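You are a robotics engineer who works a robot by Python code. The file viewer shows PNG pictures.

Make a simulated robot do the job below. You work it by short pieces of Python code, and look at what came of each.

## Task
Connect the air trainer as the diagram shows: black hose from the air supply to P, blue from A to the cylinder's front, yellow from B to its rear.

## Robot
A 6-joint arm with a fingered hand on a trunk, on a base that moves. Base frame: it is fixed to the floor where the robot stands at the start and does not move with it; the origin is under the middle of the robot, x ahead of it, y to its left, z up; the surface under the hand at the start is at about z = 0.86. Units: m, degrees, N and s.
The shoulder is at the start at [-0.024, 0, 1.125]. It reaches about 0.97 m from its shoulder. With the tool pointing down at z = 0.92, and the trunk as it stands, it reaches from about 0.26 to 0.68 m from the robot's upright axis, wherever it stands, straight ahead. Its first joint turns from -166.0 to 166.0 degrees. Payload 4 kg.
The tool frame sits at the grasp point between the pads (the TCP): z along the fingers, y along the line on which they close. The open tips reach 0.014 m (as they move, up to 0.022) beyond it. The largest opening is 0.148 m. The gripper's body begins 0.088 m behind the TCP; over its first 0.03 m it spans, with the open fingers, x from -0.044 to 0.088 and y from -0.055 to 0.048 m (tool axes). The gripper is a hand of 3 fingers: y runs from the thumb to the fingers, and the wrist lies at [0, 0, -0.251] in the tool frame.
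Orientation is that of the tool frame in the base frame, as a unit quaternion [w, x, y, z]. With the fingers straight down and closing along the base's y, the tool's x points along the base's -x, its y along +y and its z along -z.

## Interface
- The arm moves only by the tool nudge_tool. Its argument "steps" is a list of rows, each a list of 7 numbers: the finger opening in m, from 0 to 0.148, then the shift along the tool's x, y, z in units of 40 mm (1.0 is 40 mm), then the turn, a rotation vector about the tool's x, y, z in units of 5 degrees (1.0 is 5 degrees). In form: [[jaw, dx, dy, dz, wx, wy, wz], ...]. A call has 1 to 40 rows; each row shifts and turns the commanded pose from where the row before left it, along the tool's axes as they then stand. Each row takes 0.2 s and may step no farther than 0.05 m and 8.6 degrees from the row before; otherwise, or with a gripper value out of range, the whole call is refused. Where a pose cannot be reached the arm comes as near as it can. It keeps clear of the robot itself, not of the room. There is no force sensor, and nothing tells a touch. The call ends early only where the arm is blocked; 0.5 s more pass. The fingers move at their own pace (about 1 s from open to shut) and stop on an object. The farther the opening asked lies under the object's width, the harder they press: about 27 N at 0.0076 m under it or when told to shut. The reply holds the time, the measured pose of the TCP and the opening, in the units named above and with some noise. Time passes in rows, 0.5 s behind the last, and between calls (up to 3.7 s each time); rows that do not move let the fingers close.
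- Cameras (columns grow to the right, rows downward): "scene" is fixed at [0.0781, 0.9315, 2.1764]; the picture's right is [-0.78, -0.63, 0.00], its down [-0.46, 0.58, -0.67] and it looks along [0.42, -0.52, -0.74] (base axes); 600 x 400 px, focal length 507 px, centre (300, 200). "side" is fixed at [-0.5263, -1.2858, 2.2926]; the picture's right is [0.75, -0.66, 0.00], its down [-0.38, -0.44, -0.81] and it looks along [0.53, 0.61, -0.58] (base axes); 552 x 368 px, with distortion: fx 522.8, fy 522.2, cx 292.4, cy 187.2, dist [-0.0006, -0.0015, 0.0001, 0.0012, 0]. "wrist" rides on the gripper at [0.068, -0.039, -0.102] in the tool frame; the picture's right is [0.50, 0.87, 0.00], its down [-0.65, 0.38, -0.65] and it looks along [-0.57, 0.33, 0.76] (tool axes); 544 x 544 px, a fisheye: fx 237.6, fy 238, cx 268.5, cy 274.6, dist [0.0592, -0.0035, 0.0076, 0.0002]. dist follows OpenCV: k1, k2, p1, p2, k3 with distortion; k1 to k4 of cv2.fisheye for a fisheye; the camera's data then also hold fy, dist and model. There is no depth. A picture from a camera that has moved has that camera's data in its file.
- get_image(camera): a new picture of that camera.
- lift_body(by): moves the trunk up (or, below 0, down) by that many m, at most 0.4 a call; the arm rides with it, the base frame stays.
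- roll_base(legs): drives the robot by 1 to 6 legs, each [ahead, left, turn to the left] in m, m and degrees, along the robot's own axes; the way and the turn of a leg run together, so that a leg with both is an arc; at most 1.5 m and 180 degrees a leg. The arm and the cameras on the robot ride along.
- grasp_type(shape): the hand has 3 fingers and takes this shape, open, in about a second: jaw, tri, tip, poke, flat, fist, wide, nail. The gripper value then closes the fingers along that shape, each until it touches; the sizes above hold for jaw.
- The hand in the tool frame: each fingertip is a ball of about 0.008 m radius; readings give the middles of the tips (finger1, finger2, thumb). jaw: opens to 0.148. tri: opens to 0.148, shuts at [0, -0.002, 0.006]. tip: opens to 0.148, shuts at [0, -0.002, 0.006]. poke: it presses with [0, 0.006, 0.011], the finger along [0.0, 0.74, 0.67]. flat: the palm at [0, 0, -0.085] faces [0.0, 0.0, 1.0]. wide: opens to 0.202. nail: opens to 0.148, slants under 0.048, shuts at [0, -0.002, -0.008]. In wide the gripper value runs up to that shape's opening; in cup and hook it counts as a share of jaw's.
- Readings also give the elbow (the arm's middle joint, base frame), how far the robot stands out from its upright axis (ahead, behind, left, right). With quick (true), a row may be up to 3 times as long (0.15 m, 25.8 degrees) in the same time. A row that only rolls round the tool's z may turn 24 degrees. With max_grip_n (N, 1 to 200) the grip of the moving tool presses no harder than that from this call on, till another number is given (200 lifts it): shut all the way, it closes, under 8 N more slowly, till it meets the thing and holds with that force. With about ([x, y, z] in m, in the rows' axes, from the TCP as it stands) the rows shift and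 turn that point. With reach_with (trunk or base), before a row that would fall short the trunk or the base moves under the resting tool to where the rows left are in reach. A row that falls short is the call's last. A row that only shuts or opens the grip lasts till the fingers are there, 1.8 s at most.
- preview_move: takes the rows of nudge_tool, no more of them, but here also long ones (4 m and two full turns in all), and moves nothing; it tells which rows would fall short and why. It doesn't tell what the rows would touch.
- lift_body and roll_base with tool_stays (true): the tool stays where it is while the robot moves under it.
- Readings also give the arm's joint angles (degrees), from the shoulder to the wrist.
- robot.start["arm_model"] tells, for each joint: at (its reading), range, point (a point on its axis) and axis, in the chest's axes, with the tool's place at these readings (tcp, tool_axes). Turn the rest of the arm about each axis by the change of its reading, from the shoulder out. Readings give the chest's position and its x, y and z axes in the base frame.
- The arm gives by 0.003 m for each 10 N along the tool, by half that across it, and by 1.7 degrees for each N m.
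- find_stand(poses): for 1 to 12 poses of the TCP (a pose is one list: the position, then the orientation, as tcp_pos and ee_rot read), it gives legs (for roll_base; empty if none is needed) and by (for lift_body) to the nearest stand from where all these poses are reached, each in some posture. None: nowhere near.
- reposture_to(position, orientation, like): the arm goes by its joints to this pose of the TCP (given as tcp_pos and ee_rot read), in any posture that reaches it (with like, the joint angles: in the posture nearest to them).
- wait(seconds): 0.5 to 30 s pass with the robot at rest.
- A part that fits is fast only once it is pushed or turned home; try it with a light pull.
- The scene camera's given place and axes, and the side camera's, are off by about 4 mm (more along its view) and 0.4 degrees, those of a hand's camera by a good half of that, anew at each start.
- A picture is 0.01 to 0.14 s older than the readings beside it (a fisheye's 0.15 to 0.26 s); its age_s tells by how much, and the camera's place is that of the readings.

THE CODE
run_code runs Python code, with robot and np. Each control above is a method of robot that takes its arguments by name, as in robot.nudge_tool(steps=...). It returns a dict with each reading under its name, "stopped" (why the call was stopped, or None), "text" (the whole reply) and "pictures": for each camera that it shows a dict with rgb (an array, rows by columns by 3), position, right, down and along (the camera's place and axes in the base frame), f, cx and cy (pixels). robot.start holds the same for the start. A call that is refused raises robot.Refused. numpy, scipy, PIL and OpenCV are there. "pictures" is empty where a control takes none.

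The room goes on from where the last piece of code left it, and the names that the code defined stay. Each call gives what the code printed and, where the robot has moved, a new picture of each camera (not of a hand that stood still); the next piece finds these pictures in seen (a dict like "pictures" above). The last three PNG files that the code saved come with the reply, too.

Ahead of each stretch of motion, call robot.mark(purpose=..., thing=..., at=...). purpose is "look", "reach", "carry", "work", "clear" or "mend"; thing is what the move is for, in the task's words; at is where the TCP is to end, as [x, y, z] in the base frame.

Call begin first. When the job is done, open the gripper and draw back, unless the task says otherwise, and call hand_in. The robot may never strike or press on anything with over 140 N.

Request:
begin()

```text
The code runs in /workdir/runs/start0.
t: 0.0
tcp_pos: [0.3854, -0.1192, 1.3046]
ee_rot: [0.0, 0.0, 1.0, 0.0]
grip_width: 0.1479
shape: jaw
fingertips: [[0.0715, 0.0411, 0.0065], [-0.0709, 0.0411, 0.0067], [-0.0007, -0.0822, 0.006]]
joint angles: [19.1, 0.1, 0.0, 78.3, 2.5, 94.4, -108.7]
elbow: [0.0624, -0.0134, 1.4925]
trunk travel left (down, up): [-0.275, 0.042]
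robot x, y, heading: [0.0013, 0.0035, -0.2]
stands out: [0.468, 0.278, 0.353, 0.26]
chest position: [-0.0536, 0.0005, 1.1293]
chest axes: [[0.9912, 0.0, -0.1322], [0.0, 1.0, 0.0], [0.1322, 0.0, 0.9912]]
at 0 s; pictures: scene, wrist, side
```

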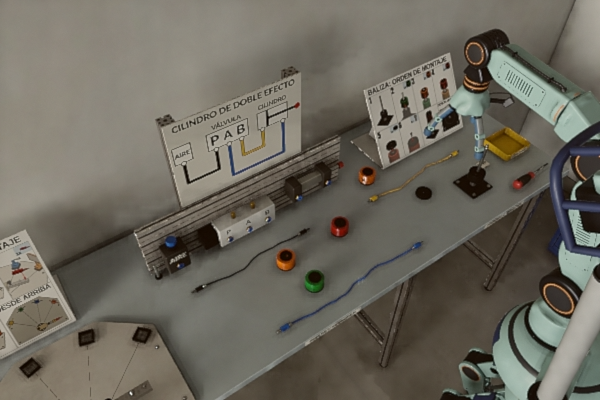

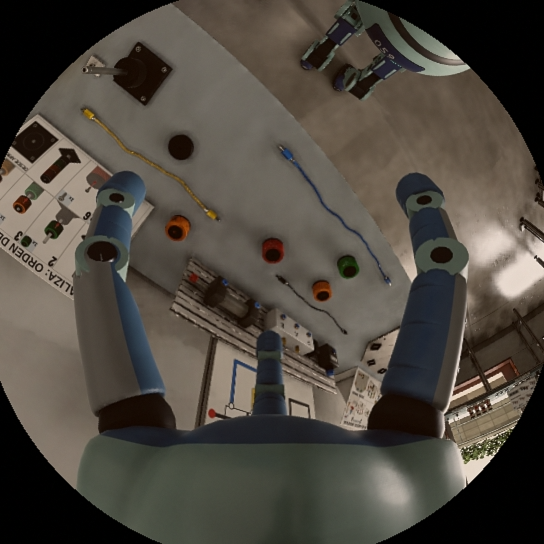

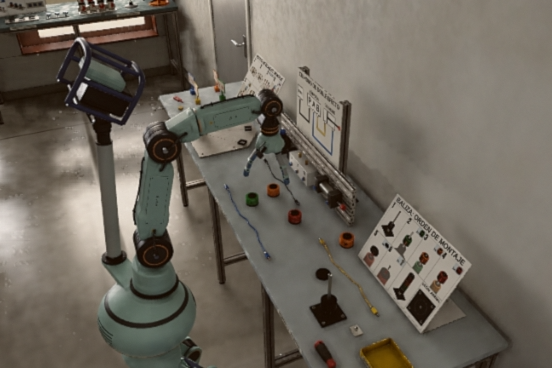

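```python
import numpy as np, cv2
from PIL import Image
s=robot.start
for k,v in s.items():
    if k not in('pictures','text'): print(k,v)
for c,p in s['pictures'].items():
    print(c,{k:v for k,v in p.items() if k!='rgb'})
def crop(rgb,x0,y0,x1,y1,sc,name):
    im=Image.fromarray(rgb).crop((x0,y0,x1,y1)).resize((int((x1-x0)*sc),int((y1-y0)*sc)),Image.LANCZOS)
    im.save(name)
crop(s['pictures']['scene']['rgb'],120,50,380,310,4,'a.png')
crop(s['pictures']['scene']['rgb'],180,130,480,350,4,'b.png')
crop(s['pictures']['wrist']['rgb'],60,80,420,440,3,'c.png')
```

```text
stopped None
t 0.0
tcp_pos [0.3854, -0.1192, 1.3046]
ee_rot [0.0, 0.0, 1.0, 0.0]
grip_width 0.1479
shape jaw
fingertips [[0.0715, 0.0411, 0.0065], [-0.0709, 0.0411, 0.0067], [-0.0007, -0.0822, 0.006]]
joint angles [19.1, 0.1, 0.0, 78.3, 2.5, 94.4, -108.7]
elbow [0.0624, -0.0134, 1.4925]
trunk travel left (down, up) [-0.275, 0.042]
robot x, y, heading [0.0013, 0.0035, -0.2]
stands out [0.468, 0.278, 0.353, 0.26]
chest position [-0.0536, 0.0005, 1.1293]
chest axes [[0.9912, 0.0, -0.1322], [0.0, 1.0, 0.0], [0.1322, 0.0, 0.9912]]
arm_model {'at': [19.09, 0.09, 0.0, 78.29, 2.5, 94.41, -108.75], 'range': [[-164.0, 164.0], [-84.0, 118.0], [0.0, 0.0], [2.0, 147.0], [-164.0, 164.0], [-115.0, 115.0], [-172.0, 172.0]], 'point': [[0.03, 0.0, -0.1675], [0.03, 0.0, 0.0], [0.0302, -0.0001, 0.1123], [0.0665, -0.0126, 0.3743], [0.1616, -0.0455, 0.4339], [0.3792, -0.1208, 0.4812], [0.3885, -0.1208, 0.4118]], 'axis': [[0.0, 0.0, -1.0], [0.327, 0.945, 0.0], [0.0, 0.0, 0.0], [0.327, 0.945, 0.0], [0.9257, -0.3203, 0.2014], [0.3184, 0.947, 0.0426], [0.1327, 0.0, -0.9912]], 'slides': [False, False, False, False, False, False, False], 'tcp': [0.4124, -0.1208, 0.2327], 'tool_axes': [[-0.9912, -0.0002, -0.1327], [-0.0002, 1.0, 0.0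], [0.1327, 0.0, -0.9912]]}
scene {'position': array([0.0781, 0.9315, 2.1764]), 'right': array([-0.7794, -0.6266,  0.    ]), 'down': array([-0.4637,  0.5768, -0.6725]), 'along': array([ 0.4214, -0.5241, -0.7401]), 'f': 507.0, 'cx': 300.0, 'cy': 200.0, 'age_s': 0.032}
wrist {'position': array([ 0.3164, -0.1609,  1.407 ]), 'right': array([-0.4998,  0.8661,  0.0012]), 'down': array([0.6559, 0.3776, 0.6535]), 'along': array([ 0.5656,  0.3274, -0.7569]), 'f': 237.6, 'cx': 268.5, 'cy': 274.6, 'fy': 238.0, 'dist': array([ 0.0592, -0.0035,  0.0076,  0.0002]), 'model': 'fisheye', 'age_s': 0.235}
side {'position': array([-0.5263, -1.2858,  2.2926]), 'right': array([ 0.7545, -0.6563,  0.    ]), 'down': array([-0.3811, -0.4381, -0.8141]), 'along': array([ 0.5343,  0.6142, -0.5807]), 'f': 522.8, 'cx': 292.4, 'cy': 187.2, 'fy': 522.2, 'dist': array([-0.0006, -0.0015,  0.0001,  0.0012,  0.    ]), 'model': 'radial', 'age_s': 0.046}
at 0 s; pictures: a.png, b.png, c.png
```

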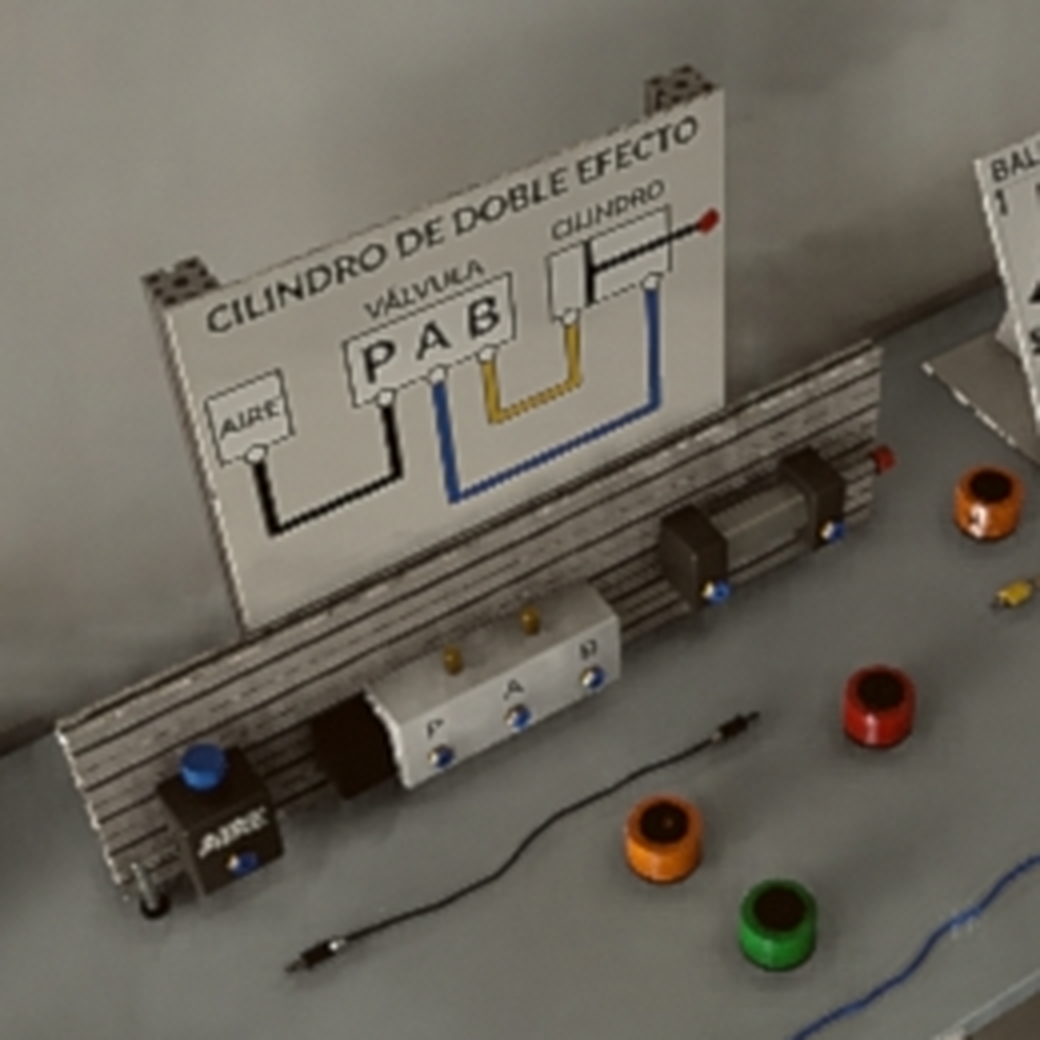

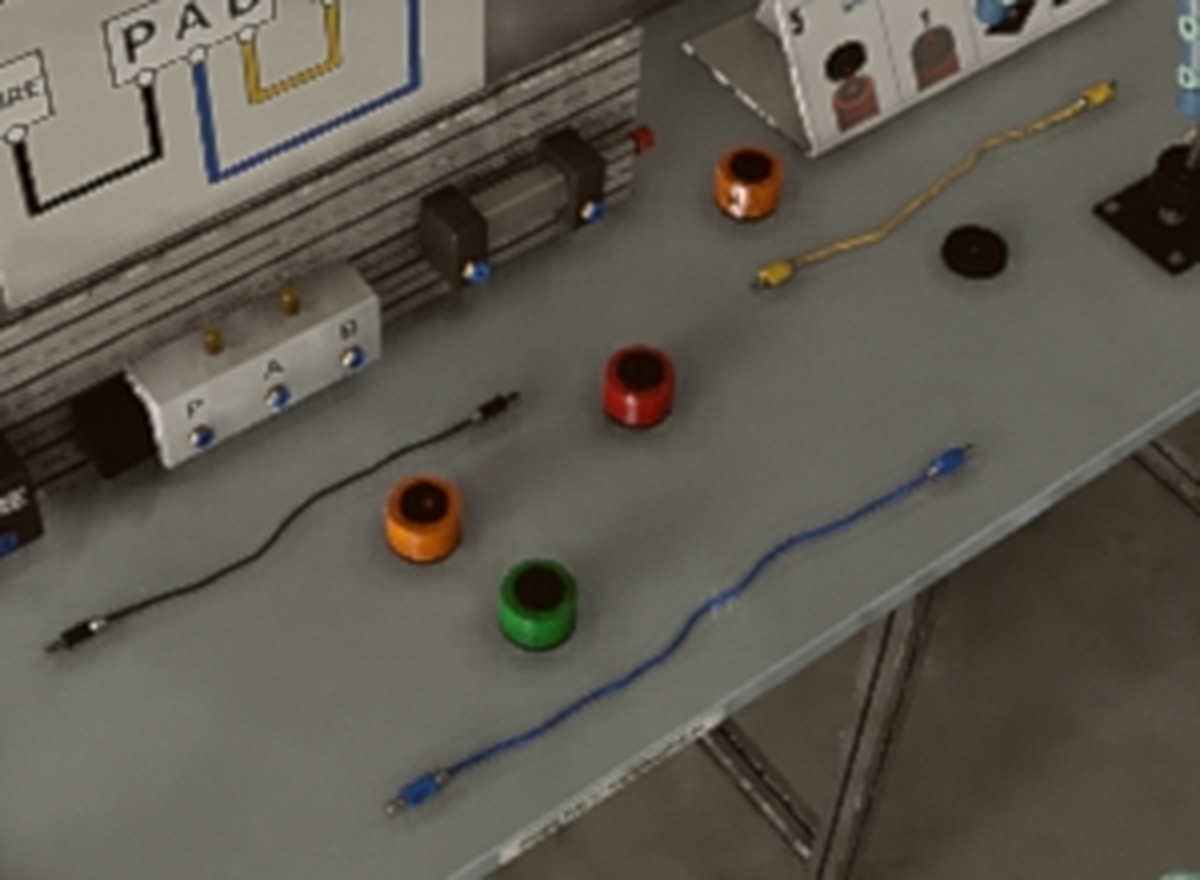

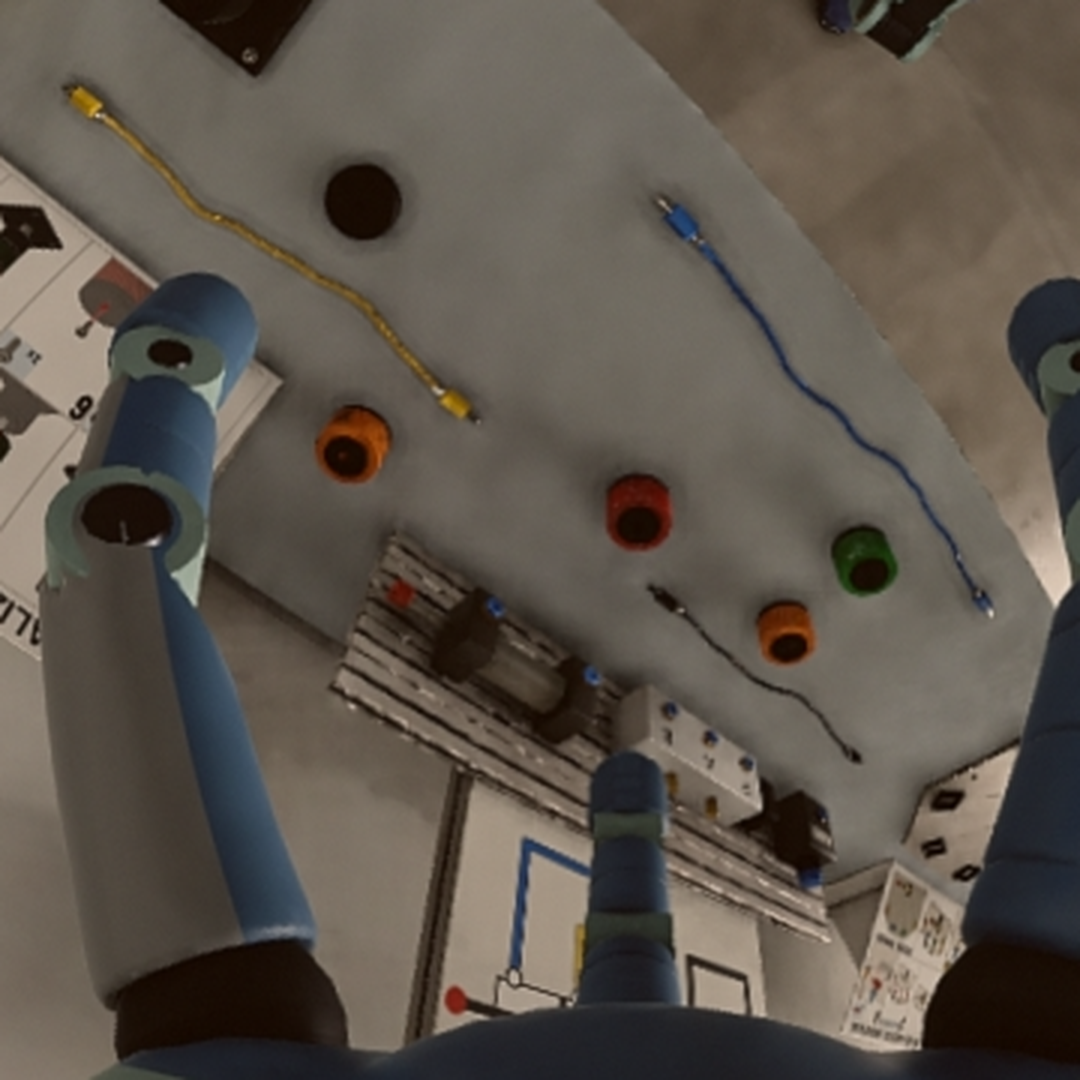

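```python
from scipy.spatial.transform import Rotation as Ro
from scipy.optimize import least_squares
def camR(c): 
    M=np.array([c['right'],c['down'],c['along']]).T
    u,_,vt=np.linalg.svd(M); return u@vt
def proj(c,P):
    P=np.atleast_2d(np.array(P,float)); q=(P-c['position'])@camR(c)
    fy=c.get('fy',c['f']); m=c.get('model')
    if m=='fisheye':
        r=np.hypot(q[:,0],q[:,1]); th=np.arctan2(r,q[:,2]); k=c['dist']
        td=th*(1+k[0]*th**2+k[1]*th**4+k[2]*th**6+k[3]*th**8)
        x=q[:,0]/np.maximum(r,1e-12)*td; y=q[:,1]/np.maximum(r,1e-12)*td
    else:
        x=q[:,0]/q[:,2]; y=q[:,1]/q[:,2]
        if m=='radial':
            k1,k2,p1,p2,k3=c['dist']; r2=x*x+y*y; f=1+k1*r2+k2*r2**2+k3*r2**3
            x,y=x*f+2*p1*x*y+p2*(r2+2*x*x), y*f+p1*(r2+2*y*y)+2*p2*x*y
    return np.c_[c['f']*x+c['cx'],fy*y+c['cy']].squeeze()
def ray(c,uv):
    fy=c.get('fy',c['f']); x=(uv[0]-c['cx'])/c['f']; y=(uv[1]-c['cy'])/fy; m=c.get('model')
    if m=='fisheye':
        td=np.hypot(x,y); th=td; k=c['dist']
        for _ in range(30): th=td/(1+k[0]*th**2+k[1]*th**4+k[2]*th**6+k[3]*th**8)
        d=np.array([x/max(td,1e-12)*np.sin(th),y/max(td,1e-12)*np.sin(th),np.cos(th)])
    else:
        if m=='radial':
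            x,y=cv2.undistortPoints(np.array([[[x,y]]]),np.eye(3),np.array(c['dist']))[0,0]
        d=np.array([x,y,1.])
    d=camR(c)@d; return d/np.linalg.norm(d)
def onz(c,uv,z):
    d=ray(c,uv); return c['position']+d*(z-c['position'][2])/d[2]
def tri(obs):
    A=np.zeros((3,3));b=np.zeros(3)
    for c,uv in obs:
        d=ray(c,uv); M=np.eye(3)-np.outer(d,d); A+=M;b+=M@c['position']
    P=np.linalg.solve(A,b)
    r=least_squares(lambda P:np.concatenate([proj(c,P)-uv for c,uv in obs]),P)
    return r.x,np.round(r.fun,2)
def avg(cam,n=8):
    ims=[];ps=[]
    for i in range(n):
        r=robot.get_image(camera=cam); p=r['pictures'][cam]; ims.append(p['rgb'].astype(float)); ps.append(p)
    o=dict(ps[-1]); o['rgb']=np.clip(np.mean(ims,0),0,255).astype(np.uint8); o['f32']=np.mean(ims,0)
    for k in('position','right','down','along'): o[k]=np.mean([p[k] for p in ps],0)
    o['all']=ps
    return o
np.set_printoptions(precision=4,suppress=True,linewidth=160)
r=robot.get_image(camera='wrist'); print(r['text']); print(r.keys())
S0=avg('scene'); D0=avg('side'); W0=avg('wrist')
print([p['position'] for p in W0['all']])
print(np.std([p['rgb'].astype(float) for p in S0['all']],0).mean(),np.std([p['rgb'].astype(float) for p in W0['all']],0).mean())
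from PIL import ImageDraw
def zoom(c,x0,y0,x1,y1,sc,name=None,pts=None,gam=0.75,grid=10):
    a=c['f32'] if 'f32' in c else c['rgb']
    a=(255*(np.clip(a,0,255)/255.)**gam).astype(np.uint8)
    im=Image.fromarray(a).crop((x0,y0,x1,y1)).resize((int((x1-x0)*sc),int((y1-y0)*sc)),Image.BICUBIC)
    d=ImageDraw.Draw(im)
    for x in range((x0//grid+1)*grid,x1,grid):
        X=(x-x0+.5)*sc; d.line([X,0,X,6],fill=(255,255,0)); d.text((X-8,7),str(x),fill=(255,255,0))
    for y in range((y0//grid+1)*grid,y1,grid):
        Y=(y-y0+.5)*sc; d.line([0,Y,6,Y],fill=(255,255,0)); d.text((8,Y-5),str(y),fill=(255,255,0))
    if pts is not None:
        for u,v in np.atleast_2d(pts):
            X=(u-x0+.5)*sc;Y=(v-y0+.5)*sc; d.line([X-4,Y,X+4,Y],fill=(255,0,255)); d.line([X,Y-4,X,Y+4],fill=(255,0,255))
    if name: im.save(name)
    return im
zoom(D0,210,120,410,330,5,'a.png')
zoom(S0,150,150,350,300,6,'b.png')
zoom(W0,170,240,360,390,6,'c.png')
```

```text
taken
dict_keys(['stopped', 'text', 'taken', 'pictures'])
[array([ 0.3164, -0.1609,  1.407 ]), array([ 0.3164, -0.1609,  1.407 ]), array([ 0.3164, -0.1609,  1.407 ]), array([ 0.3164, -0.1609,  1.407 ]), array([ 0.3164, -0.1609,  1.407 ]), array([ 0.3164, -0.1609,  1.407 ]), array([ 0.3164, -0.1609,  1.407 ]), array([ 0.3164, -0.1609,  1.407 ])]
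0.6903281081845558 4.4926147536533225
at 0 s; pictures: a.png, b.png, c.png
```

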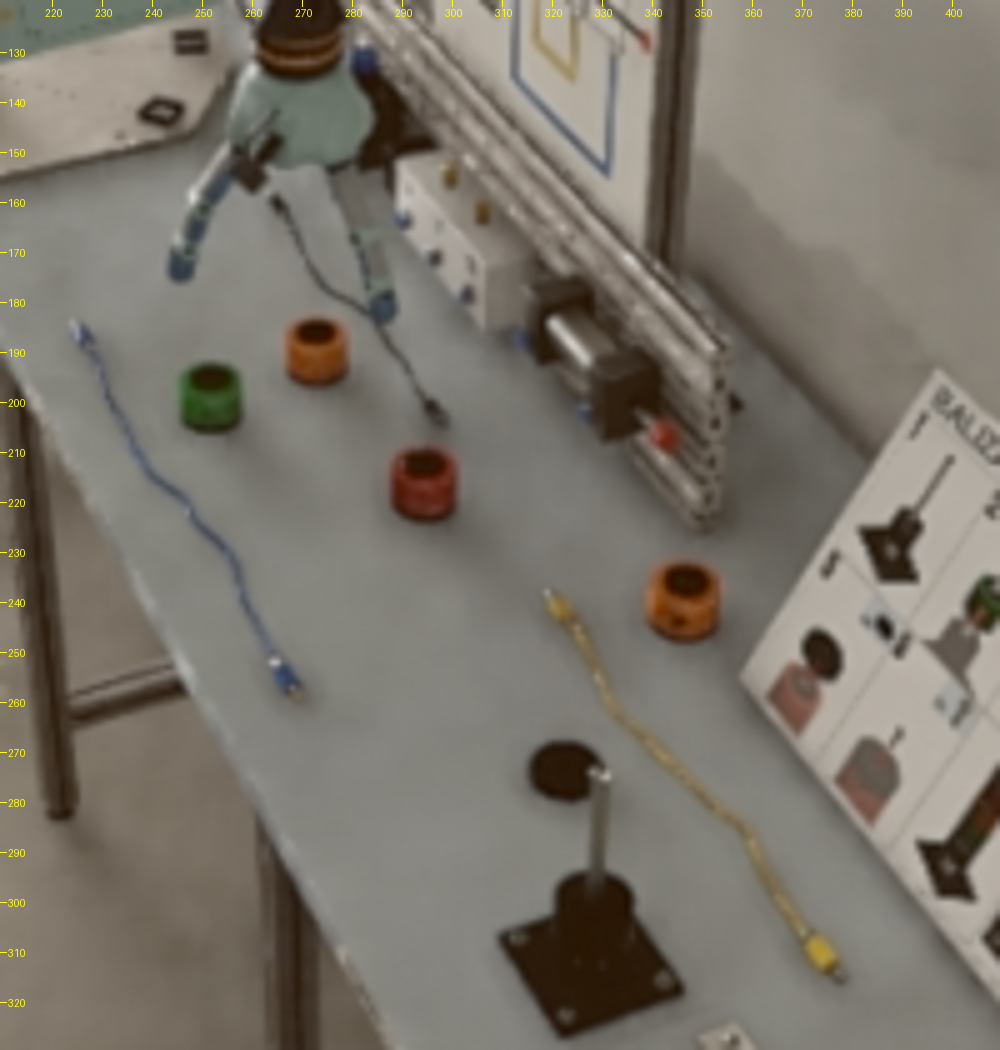

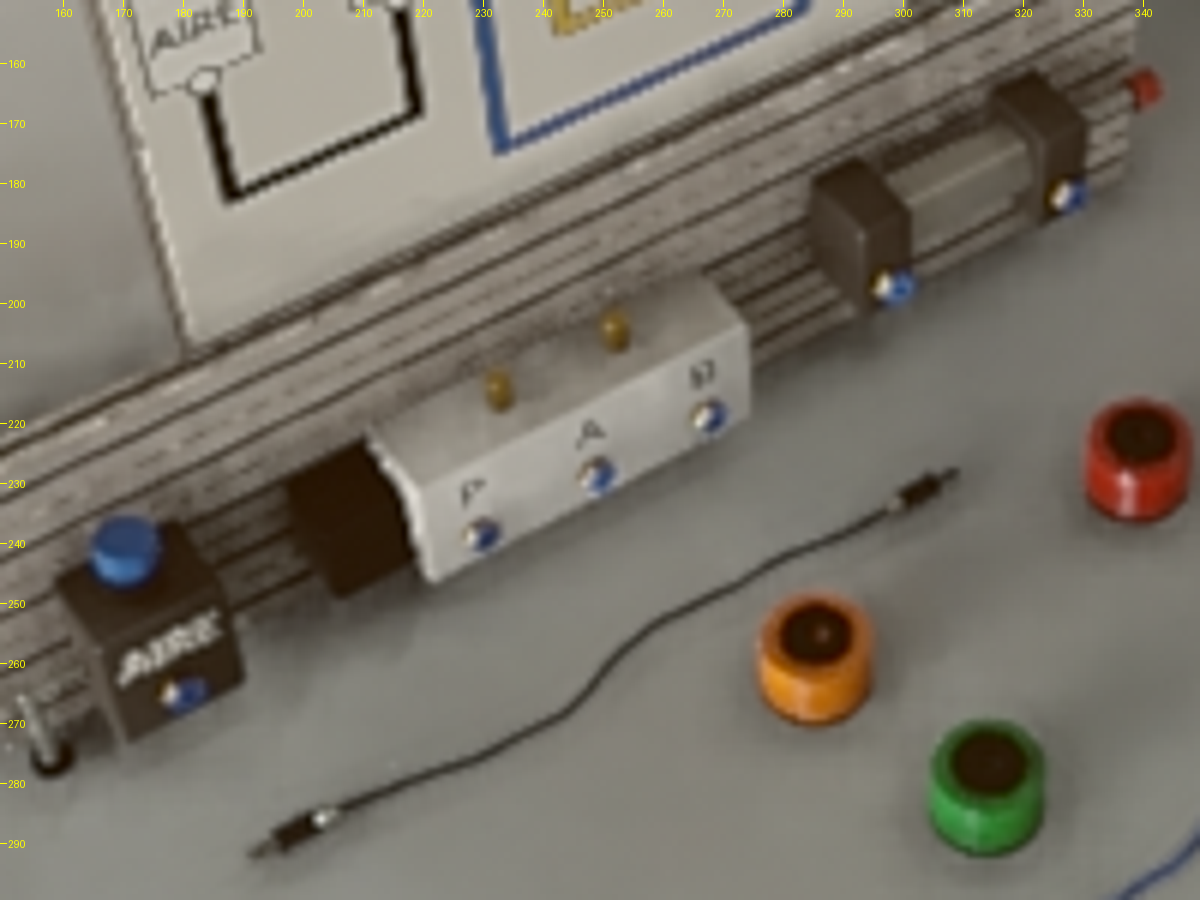

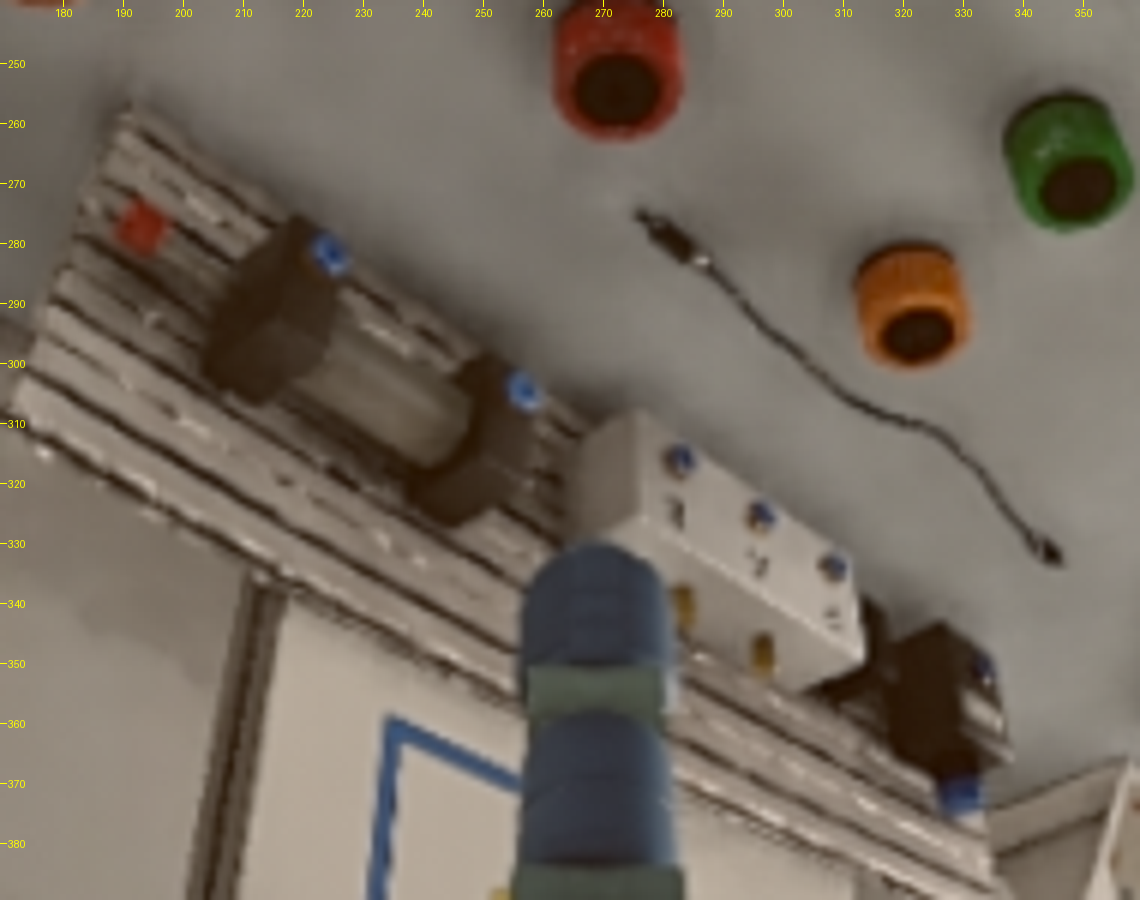

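```python
def tile(ims,name,cols=3):
    w=max(i.width for i in ims);h=max(i.height for i in ims); rows=(len(ims)+cols-1)//cols
    T=Image.new('RGB',(w*cols,h*rows))
    for k,i in enumerate(ims): T.paste(i,((k%cols)*w,(k//cols)*h))
    T.save(name)
def zc(c,u,v,h=15,sc=12,pts=None,grid=5,gam=0.75):
    u=int(round(u));v=int(round(v)); return zoom(c,u-h,v-h,u+h,v+h,sc,pts=pts,grid=grid,gam=gam)
tile([zc(S0,199,288),zc(S0,303,231),zc(S0,285,328),zc(S0,417,245),zc(S0,373,198),zc(S0,455,153)],'a.png')
tile([zc(W0,344,331),zc(W0,281,279),zc(W0,388,281),zc(W0,287,153),zc(W0,212,214),zc(W0,88,114)],'b.png')
tile([zc(D0,265,160),zc(D0,296,202),zc(D0,226,186),zc(D0,266,255),zc(D0,321,241),zc(D0,374,310)],'c.png')
```

```text
at 0 s; pictures: a.png, b.png, c.png
```

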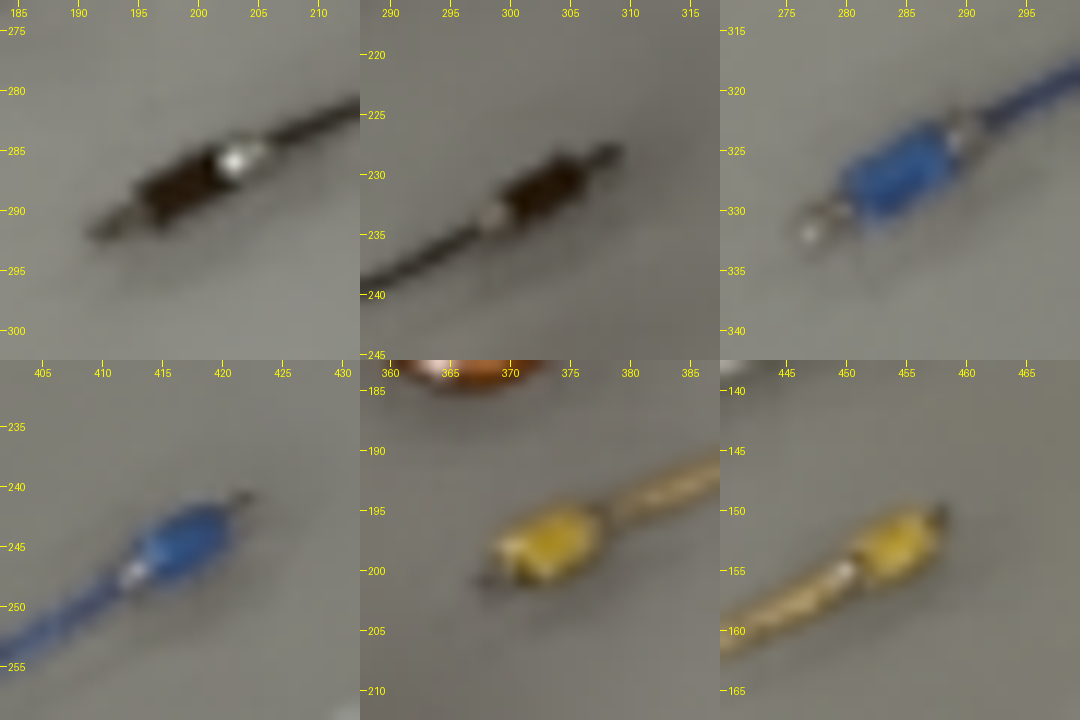

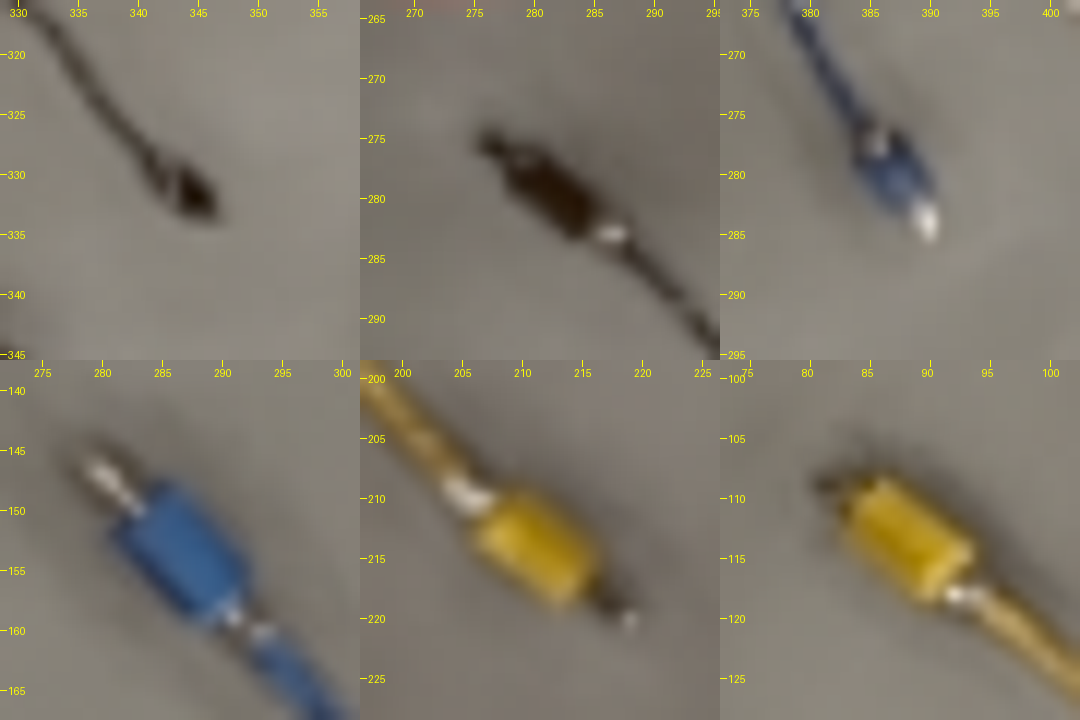

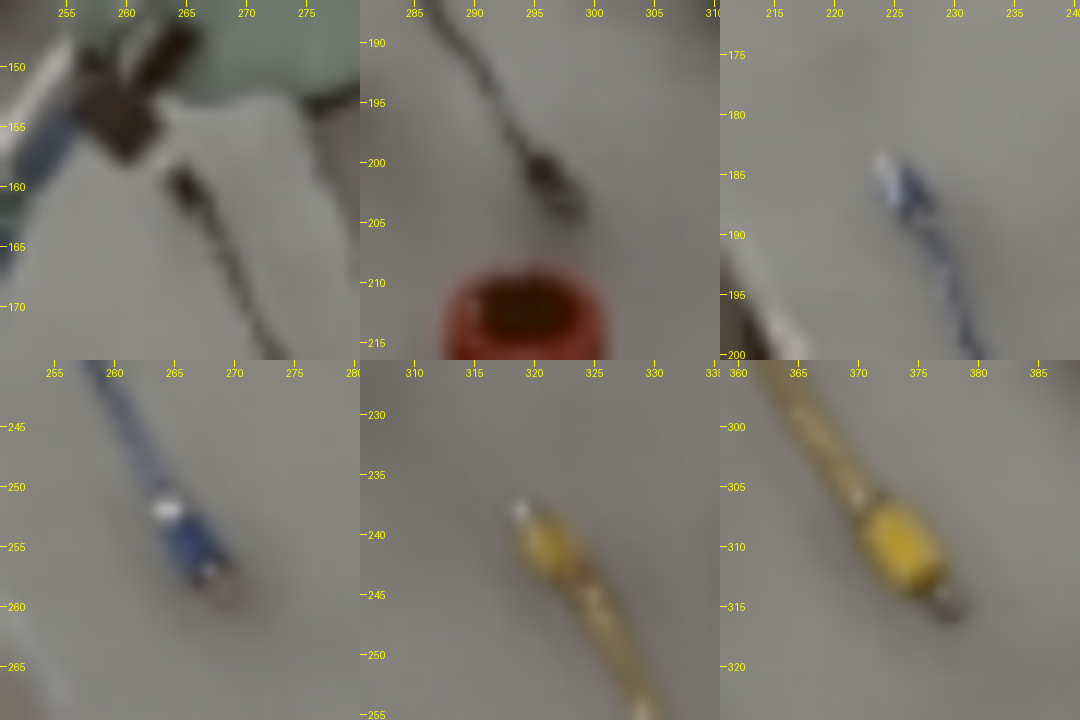

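```python
F={
'kL':[(198.3,288.3),(344.5,331.3),(265,160)],
'kR':[(302.8,231.2),(281.5,279.3),(296.2,201.5)],
'bL':[(284.4,327),(387.3,280.3),(225.8,186.3)],
'bR':[(417.2,244.6),(286.5,153.6),(266.5,255)],
'yL':[(373.6,197.7),(211,214.2),(321.2,240.9)],
'yR':[(454.2,152.9),(88.2,113.4),(373.7,310.1)],
'S':[(181.5,265),(333.5,351),None],
'P':[(230.5,239),(308.5,334),(290,163.3)],
'A':[(249.7,229),(296.5,325.6),(296.2,171)],
'B':[(268.2,219),(283,316.2),(302.7,178.5)],
'Cr':[(299.3,197.5),(256.7,304.4),(313.5,187.6)],
'Cf':[(328.2,182.2),(224.5,281.7),(326.3,202.3)],
'red':[(339,222.7),(272.3,254.3),(294.2,212.2)],
'or1':[(285.3,255),(322.4,295.3),(272.8,185.7)],
'gr':[(314.2,276.8),(349.2,270.7),(251.6,195)],
'or2':[(367.7,171.2),(175,231.5),(346.5,235.7)],
'knob':[(340.3,164.2),(193,277.2),(342.2,206.6)],
'br1':[(232.5,214),(296.7,348),(299.6,154.5)],
'br2':[(251.8,204.3),(283.2,340.5),(306,162)],
}
X={}
for k,v in F.items():
    obs=[(c,np.array(uv)) for c,uv in zip((S0,W0,D0),v) if uv is not None]
    P,res=tri(obs); X[k]=P; print(k,P,res)
tips={'kL':(190.8,292.2),'kR':(309.2,227.8),'bL':(276.3,332.6),'bR':(422.7,240.7),'yL':(367,201.3),'yR':(458.5,150)}
for k,v in tips.items(): 
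    d=onz(S0,v,0.867)-onz(S0,F[k][0],0.867); print(k,d,np.linalg.norm(d))
print(onz(W0,(278.6,145.5),.867)-onz(W0,F['bR'][1],.867))
print(onz(W0,(283,149.8),.867)-onz(W0,(290,157.7),.867),onz(W0,(281,152),.867)-onz(W0,(286,147.6),.867))
```

```text
kL [0.8285 0.4805 0.8751] [ 0.61  1.03 -0.75  1.41  0.18  0.19]
kR [0.7178 0.1149 0.8749] [ 1.21  1.64 -0.62  1.8   0.52  0.46]
bL [0.5455 0.4169 0.8776] [ 0.77  0.78 -0.35  1.21  0.47  0.37]
bR [ 0.3969 -0.0704  0.8795] [ 1.56  1.23 -0.59  1.    0.27 -0.37]
yL [ 0.6162 -0.1537  0.8781] [ 1.63  1.61 -0.42  1.59  0.47  0.35]
yR [ 0.5038 -0.5336  0.8748] [ 1.38  2.75 -1.51  1.54 -0.49  0.07]
S [0.899  0.4729 0.9261] [ 0.3   0.62 -0.53  0.74]
P [0.8516 0.3114 0.9262] [ 0.56  1.03 -0.25  1.37  0.6   0.5 ]
A [0.8318 0.2446 0.9254] [ 0.66  1.23 -0.46  1.33  0.51  0.27]
B [0.8122 0.1775 0.9256] [ 0.8   1.47 -0.59  1.56  0.46  0.38]
Cr [0.7747 0.0633 0.9544] [ 1.05  1.89 -0.59  1.57  0.74  0.18]
Cf [ 0.7411 -0.0512  0.9537] [ 1.35  2.28 -0.75  1.94  0.6   0.49]
red [0.6325 0.032  0.9051] [ 1.54  1.65 -0.56  2.01  0.4   0.85]
or1 [0.6862 0.2421 0.9083] [ 1.04  1.42 -0.67  1.73  0.36  0.5 ]
gr [0.5687 0.2483 0.908 ] [ 1.22  1.24 -0.62  1.75  0.3   0.66]
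or2 [ 0.6896 -0.2206  0.9073] [ 1.38  2.15 -0.93  1.79  0.05  0.47]
knob [ 0.7514 -0.1323  0.9712] [ 1.18  2.06 -0.7   1.88  0.35  0.79]
br1 [0.875  0.2688 0.9862] [ 0.78  1.79 -0.72  2.03  0.64  0.55]
br2 [0.8552 0.2022 0.9866] [ 0.81  1.81 -0.71  1.72  0.65  0.24]
kL [0.0075 0.0235 0.    ] 0.02471707651524818
kR [-0.0076 -0.0246  0.    ] 0.025767986039034185
bL [ 0.0066  0.0276 -0.    ] 0.02841313220107635
bR [-0.0059 -0.0251  0.    ] 0.025810366960419807
yL [0.0085 0.0287 0.    ] 0.029936278168440907
yR [-0.0052 -0.0252  0.    ] 0.025741291959250817
[-0.0067 -0.0243  0.    ]
[-0.0073 -0.0227  0.    ] [ 0.0141 -0.0042  0.    ]
at 0 s; pictures: none, as the robot has not moved
```

```python
zoom(W0,40,140,500,480,2.6,'a.png',grid=20,gam=0.6)
zoom(S0,410,40,530,190,8,'b.png')
zoom(D0,230,85,310,195,10,'c.png')
print([m for m in dir(robot) if not m.startswith('_')])
```

```text
['Refused', 'start']
at 0 s; pictures: a.png, b.png, c.png
```

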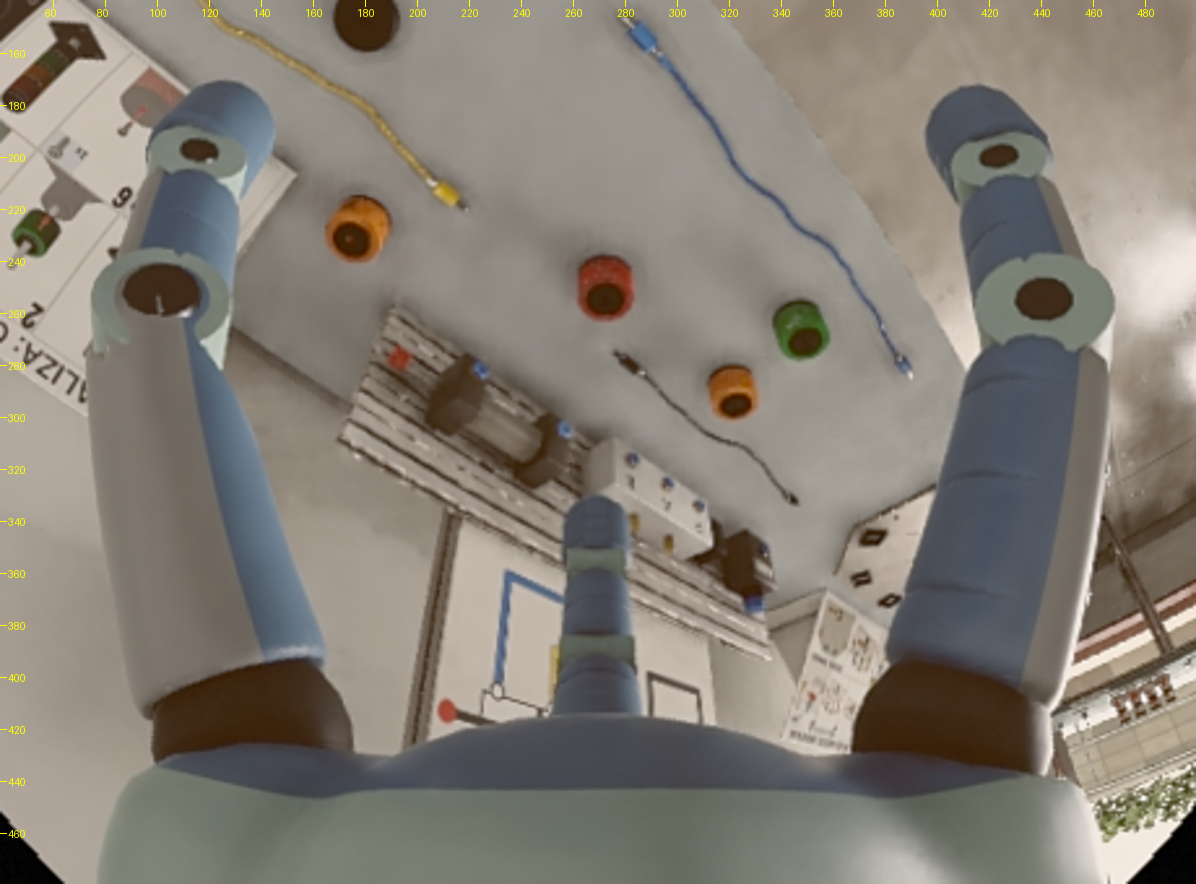

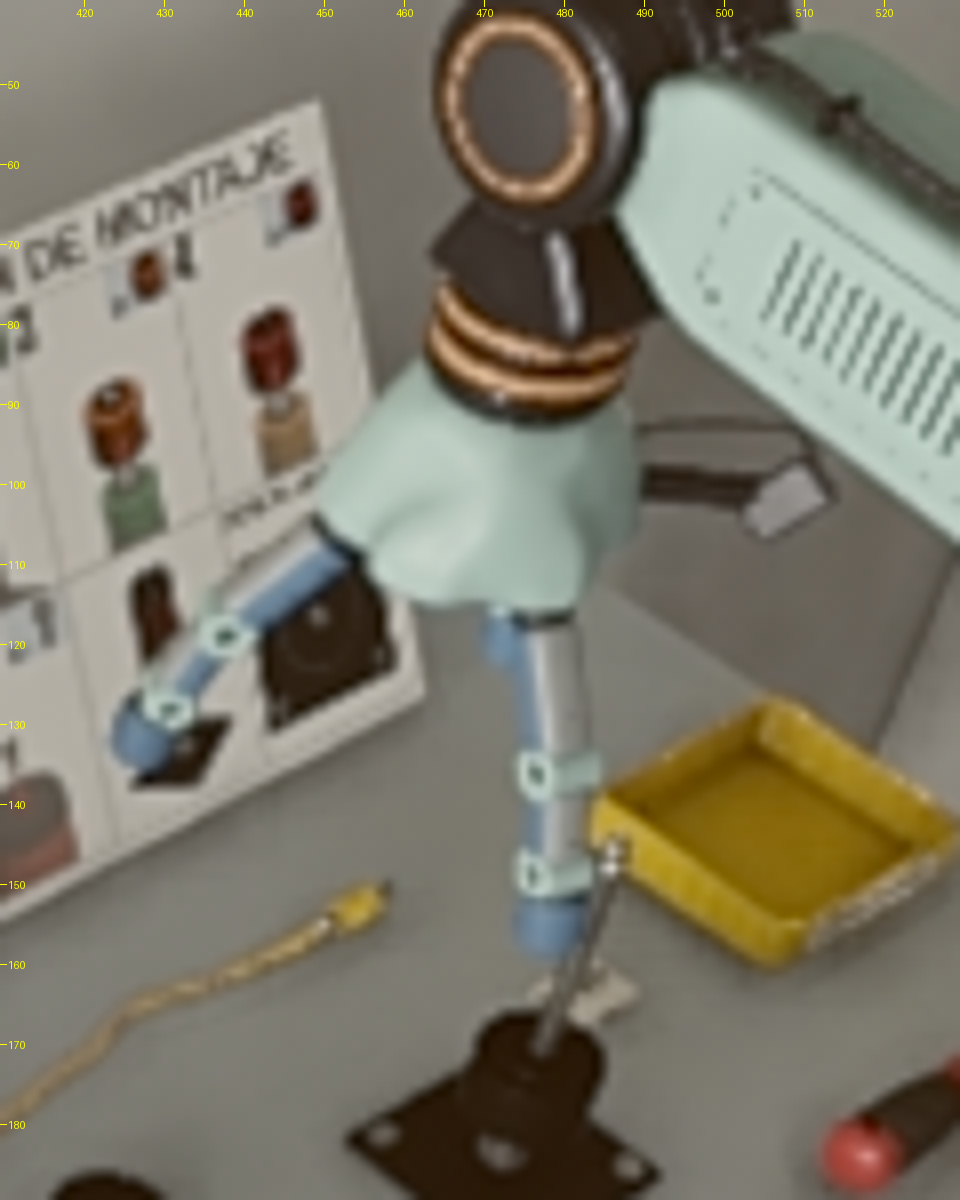

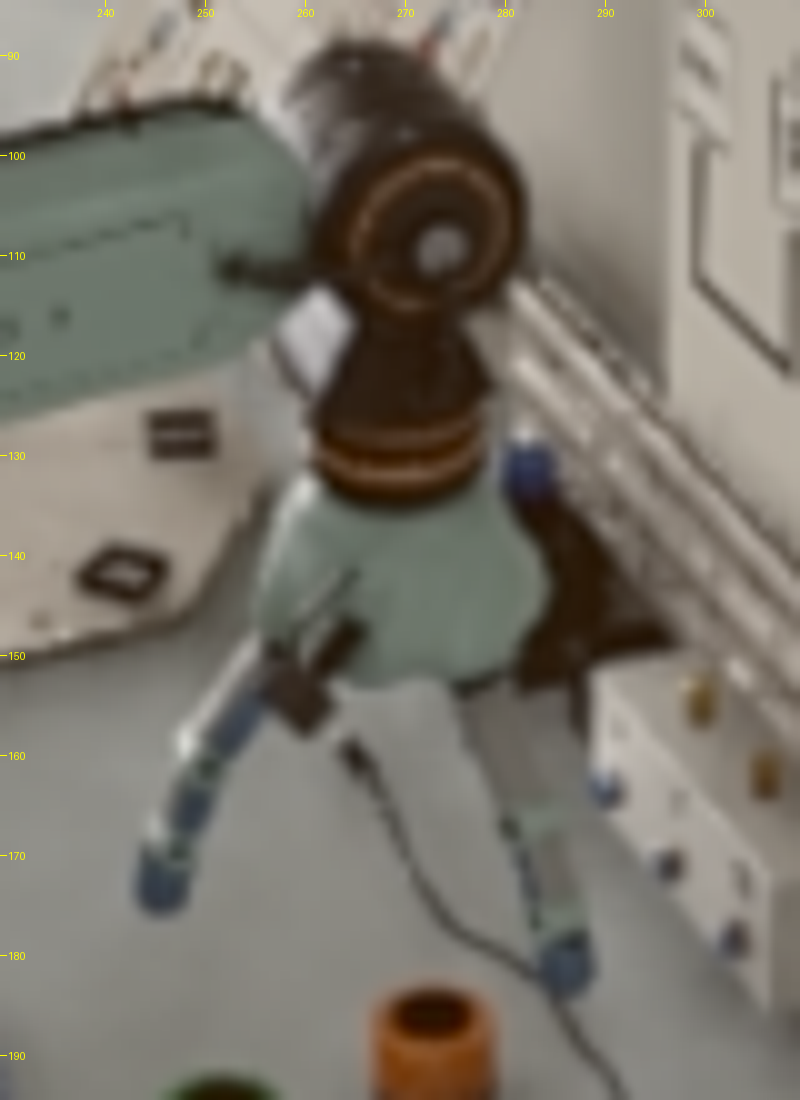

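```python
def adj(c,p):
    o=dict(c); R=Ro.from_rotvec(p[3:6]).as_matrix()@camR(c)
    o['position']=c['position']+p[:3]; o['right'],o['down'],o['along']=R.T; return o
keys=list(F)
def resid(z):
    cs=[adj(c,z[6*i:6*i+6]) for i,c in enumerate((S0,W0,D0))]
    r=[]
    for j,k in enumerate(keys):
        P=z[18+3*j:21+3*j]
        for c,uv in zip(cs,F[k]):
            if uv is not None: r+=list((proj(c,P)-uv)/0.35)
    for i,(a,b) in enumerate(((.004,.4),(.0025,.3),(.004,.4))):
        r+=list(z[6*i:6*i+3]/a)+list(z[6*i+3:6*i+6]/np.radians(b))
    zs=np.array([z[18+3*j+2] for j in range(6)]); r+=list((zs-zs.mean())/0.0005); r.append((zs.mean()-0.867)/0.005)
    return np.array(r)
o=least_squares(resid,np.r_[np.zeros(18),np.concatenate([X[k] for k in keys])])
z=o.x; print(np.round(z[:18].reshape(3,6),4),np.std(o.fun))
X={k:z[18+3*j:21+3*j] for j,k in enumerate(keys)}
cS,cW,cD=z[:6],z[6:12],z[12:18]
d=X['S']-X['Cf']; d2=X['P']-X['B']; d3=X['Cr']-X['Cf']; print([np.degrees(np.arctan2(a[0],a[1])) for a in(d,d2,d3)])
ang=np.radians(16.4); N=np.array([np.cos(ang),-np.sin(ang),0]);U=np.array([np.sin(ang),np.cos(ang),0]);Z=np.array([0,0,1.])
TB=np.array([N,U,Z])
for k in keys: print(k,X[k],TB@X[k])
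Sa=adj(S0,cS)
for uv in[(213,400),(330,334),(470,232),(545,183)]: print('edge',TB@onz(Sa,uv,.863))
def onn(c,uv,n):
    d=ray(c,uv); return c['position']+d*(n-c['position']@N)/(d@N)
for nm,uv in dict(vTL=(219,230),vTR=(274,203.5),vBL=(222,246),vBR=(274.5,218),aTL=(165.5,257),aTR=(185,246),aBL=(170,273),aBR=(190,262.5)).items(): print(nm,TB@onn(Sa,uv,0.742))
print('valveTR',TB@tri([(Sa,np.array((274,203.5))),(adj(W0,cW),np.array((276,325.5))),(adj(D0,cD),np.array((306,172.5)))])[0])
print('valveTL',TB@tri([(Sa,np.array((219,230))),(adj(W0,cW),np.array((313.5,349.5))),(adj(D0,cD),np.array((288.5,152)))])[0])
print('railTR',TB@tri([(Sa,np.array((339.5,137))),(adj(W0,cW),np.array((171,308))),(adj(D0,cD),np.array((353,190)))])[0])
```

```text
[[ 0.     -0.0001 -0.0034  0.0034  0.0032 -0.0041]
 [ 0.0005  0.0009  0.0009 -0.0043 -0.0005  0.0012]
 [-0.0013 -0.0023 -0.0003 -0.0023  0.001   0.0006]] 0.487640894497257
[np.float64(16.455674912339113), np.float64(16.243302745886073), np.float64(15.995404137704867)]
kL [0.8253 0.4808 0.8691] [0.656  0.6942 0.8691]
kR [0.7159 0.1151 0.8691] [0.6543 0.3125 0.8691]
bL [0.5434 0.4186 0.8694] [0.4031 0.555  0.8694]
bR [ 0.3962 -0.0702  0.8692] [0.3999 0.0445 0.8692]
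yL [ 0.6169 -0.1546  0.8694] [0.6355 0.0258 0.8694]
yR [ 0.5034 -0.5375  0.8691] [ 0.6347 -0.3735  0.8691]
S [0.8946 0.4735 0.9216] [0.7245 0.7068 0.9216]
P [0.8486 0.3114 0.9205] [0.7262 0.5383 0.9205]
A [0.8289 0.2445 0.9199] [0.7262 0.4686 0.9199]
B [0.8096 0.1774 0.9203] [0.7265 0.3988 0.9203]
Cr [0.7724 0.0632 0.9497] [0.7231 0.2787 0.9497]
Cf [ 0.7395 -0.0514  0.9491] [0.7239 0.1595 0.9491]
red [0.6315 0.0324 0.8986] [0.5967 0.2094 0.8986]
or1 [0.6841 0.2427 0.9022] [0.5877 0.426  0.9022]
gr [0.5669 0.2496 0.9012] [0.4734 0.3995 0.9012]
or2 [ 0.6893 -0.2217  0.9016] [ 0.7238 -0.018   0.9016]
knob [ 0.7499 -0.1327  0.9671] [0.7569 0.0844 0.9671]
br1 [0.8715 0.2685 0.9812] [0.7602 0.5037 0.9812]
br2 [0.8519 0.202  0.9819] [0.7602 0.4343 0.9819]
edge [0.34   0.8173 0.863 ]
edge [0.3143 0.4599 0.863 ]
edge [ 0.3402 -0.1385  0.863 ]
edge [ 0.3402 -0.5283  0.863 ]
vTL [0.742  0.5637 0.9662]
vTR [0.742  0.3646 0.9588]
vBL [0.742  0.5638 0.8854]
vBR [0.742  0.3658 0.8874]
aTL [0.742  0.7401 0.9675]
aTR [0.742  0.6767 0.972 ]
aBL [0.742  0.7425 0.8869]
aBR [0.742  0.6756 0.8868]
valveTR [0.7316 0.3702 0.971 ]
valveTL [0.7337 0.5659 0.9719]
railTR [0.7917 0.069  1.0581]
at 0 s; pictures: none, as the robot has not moved
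```

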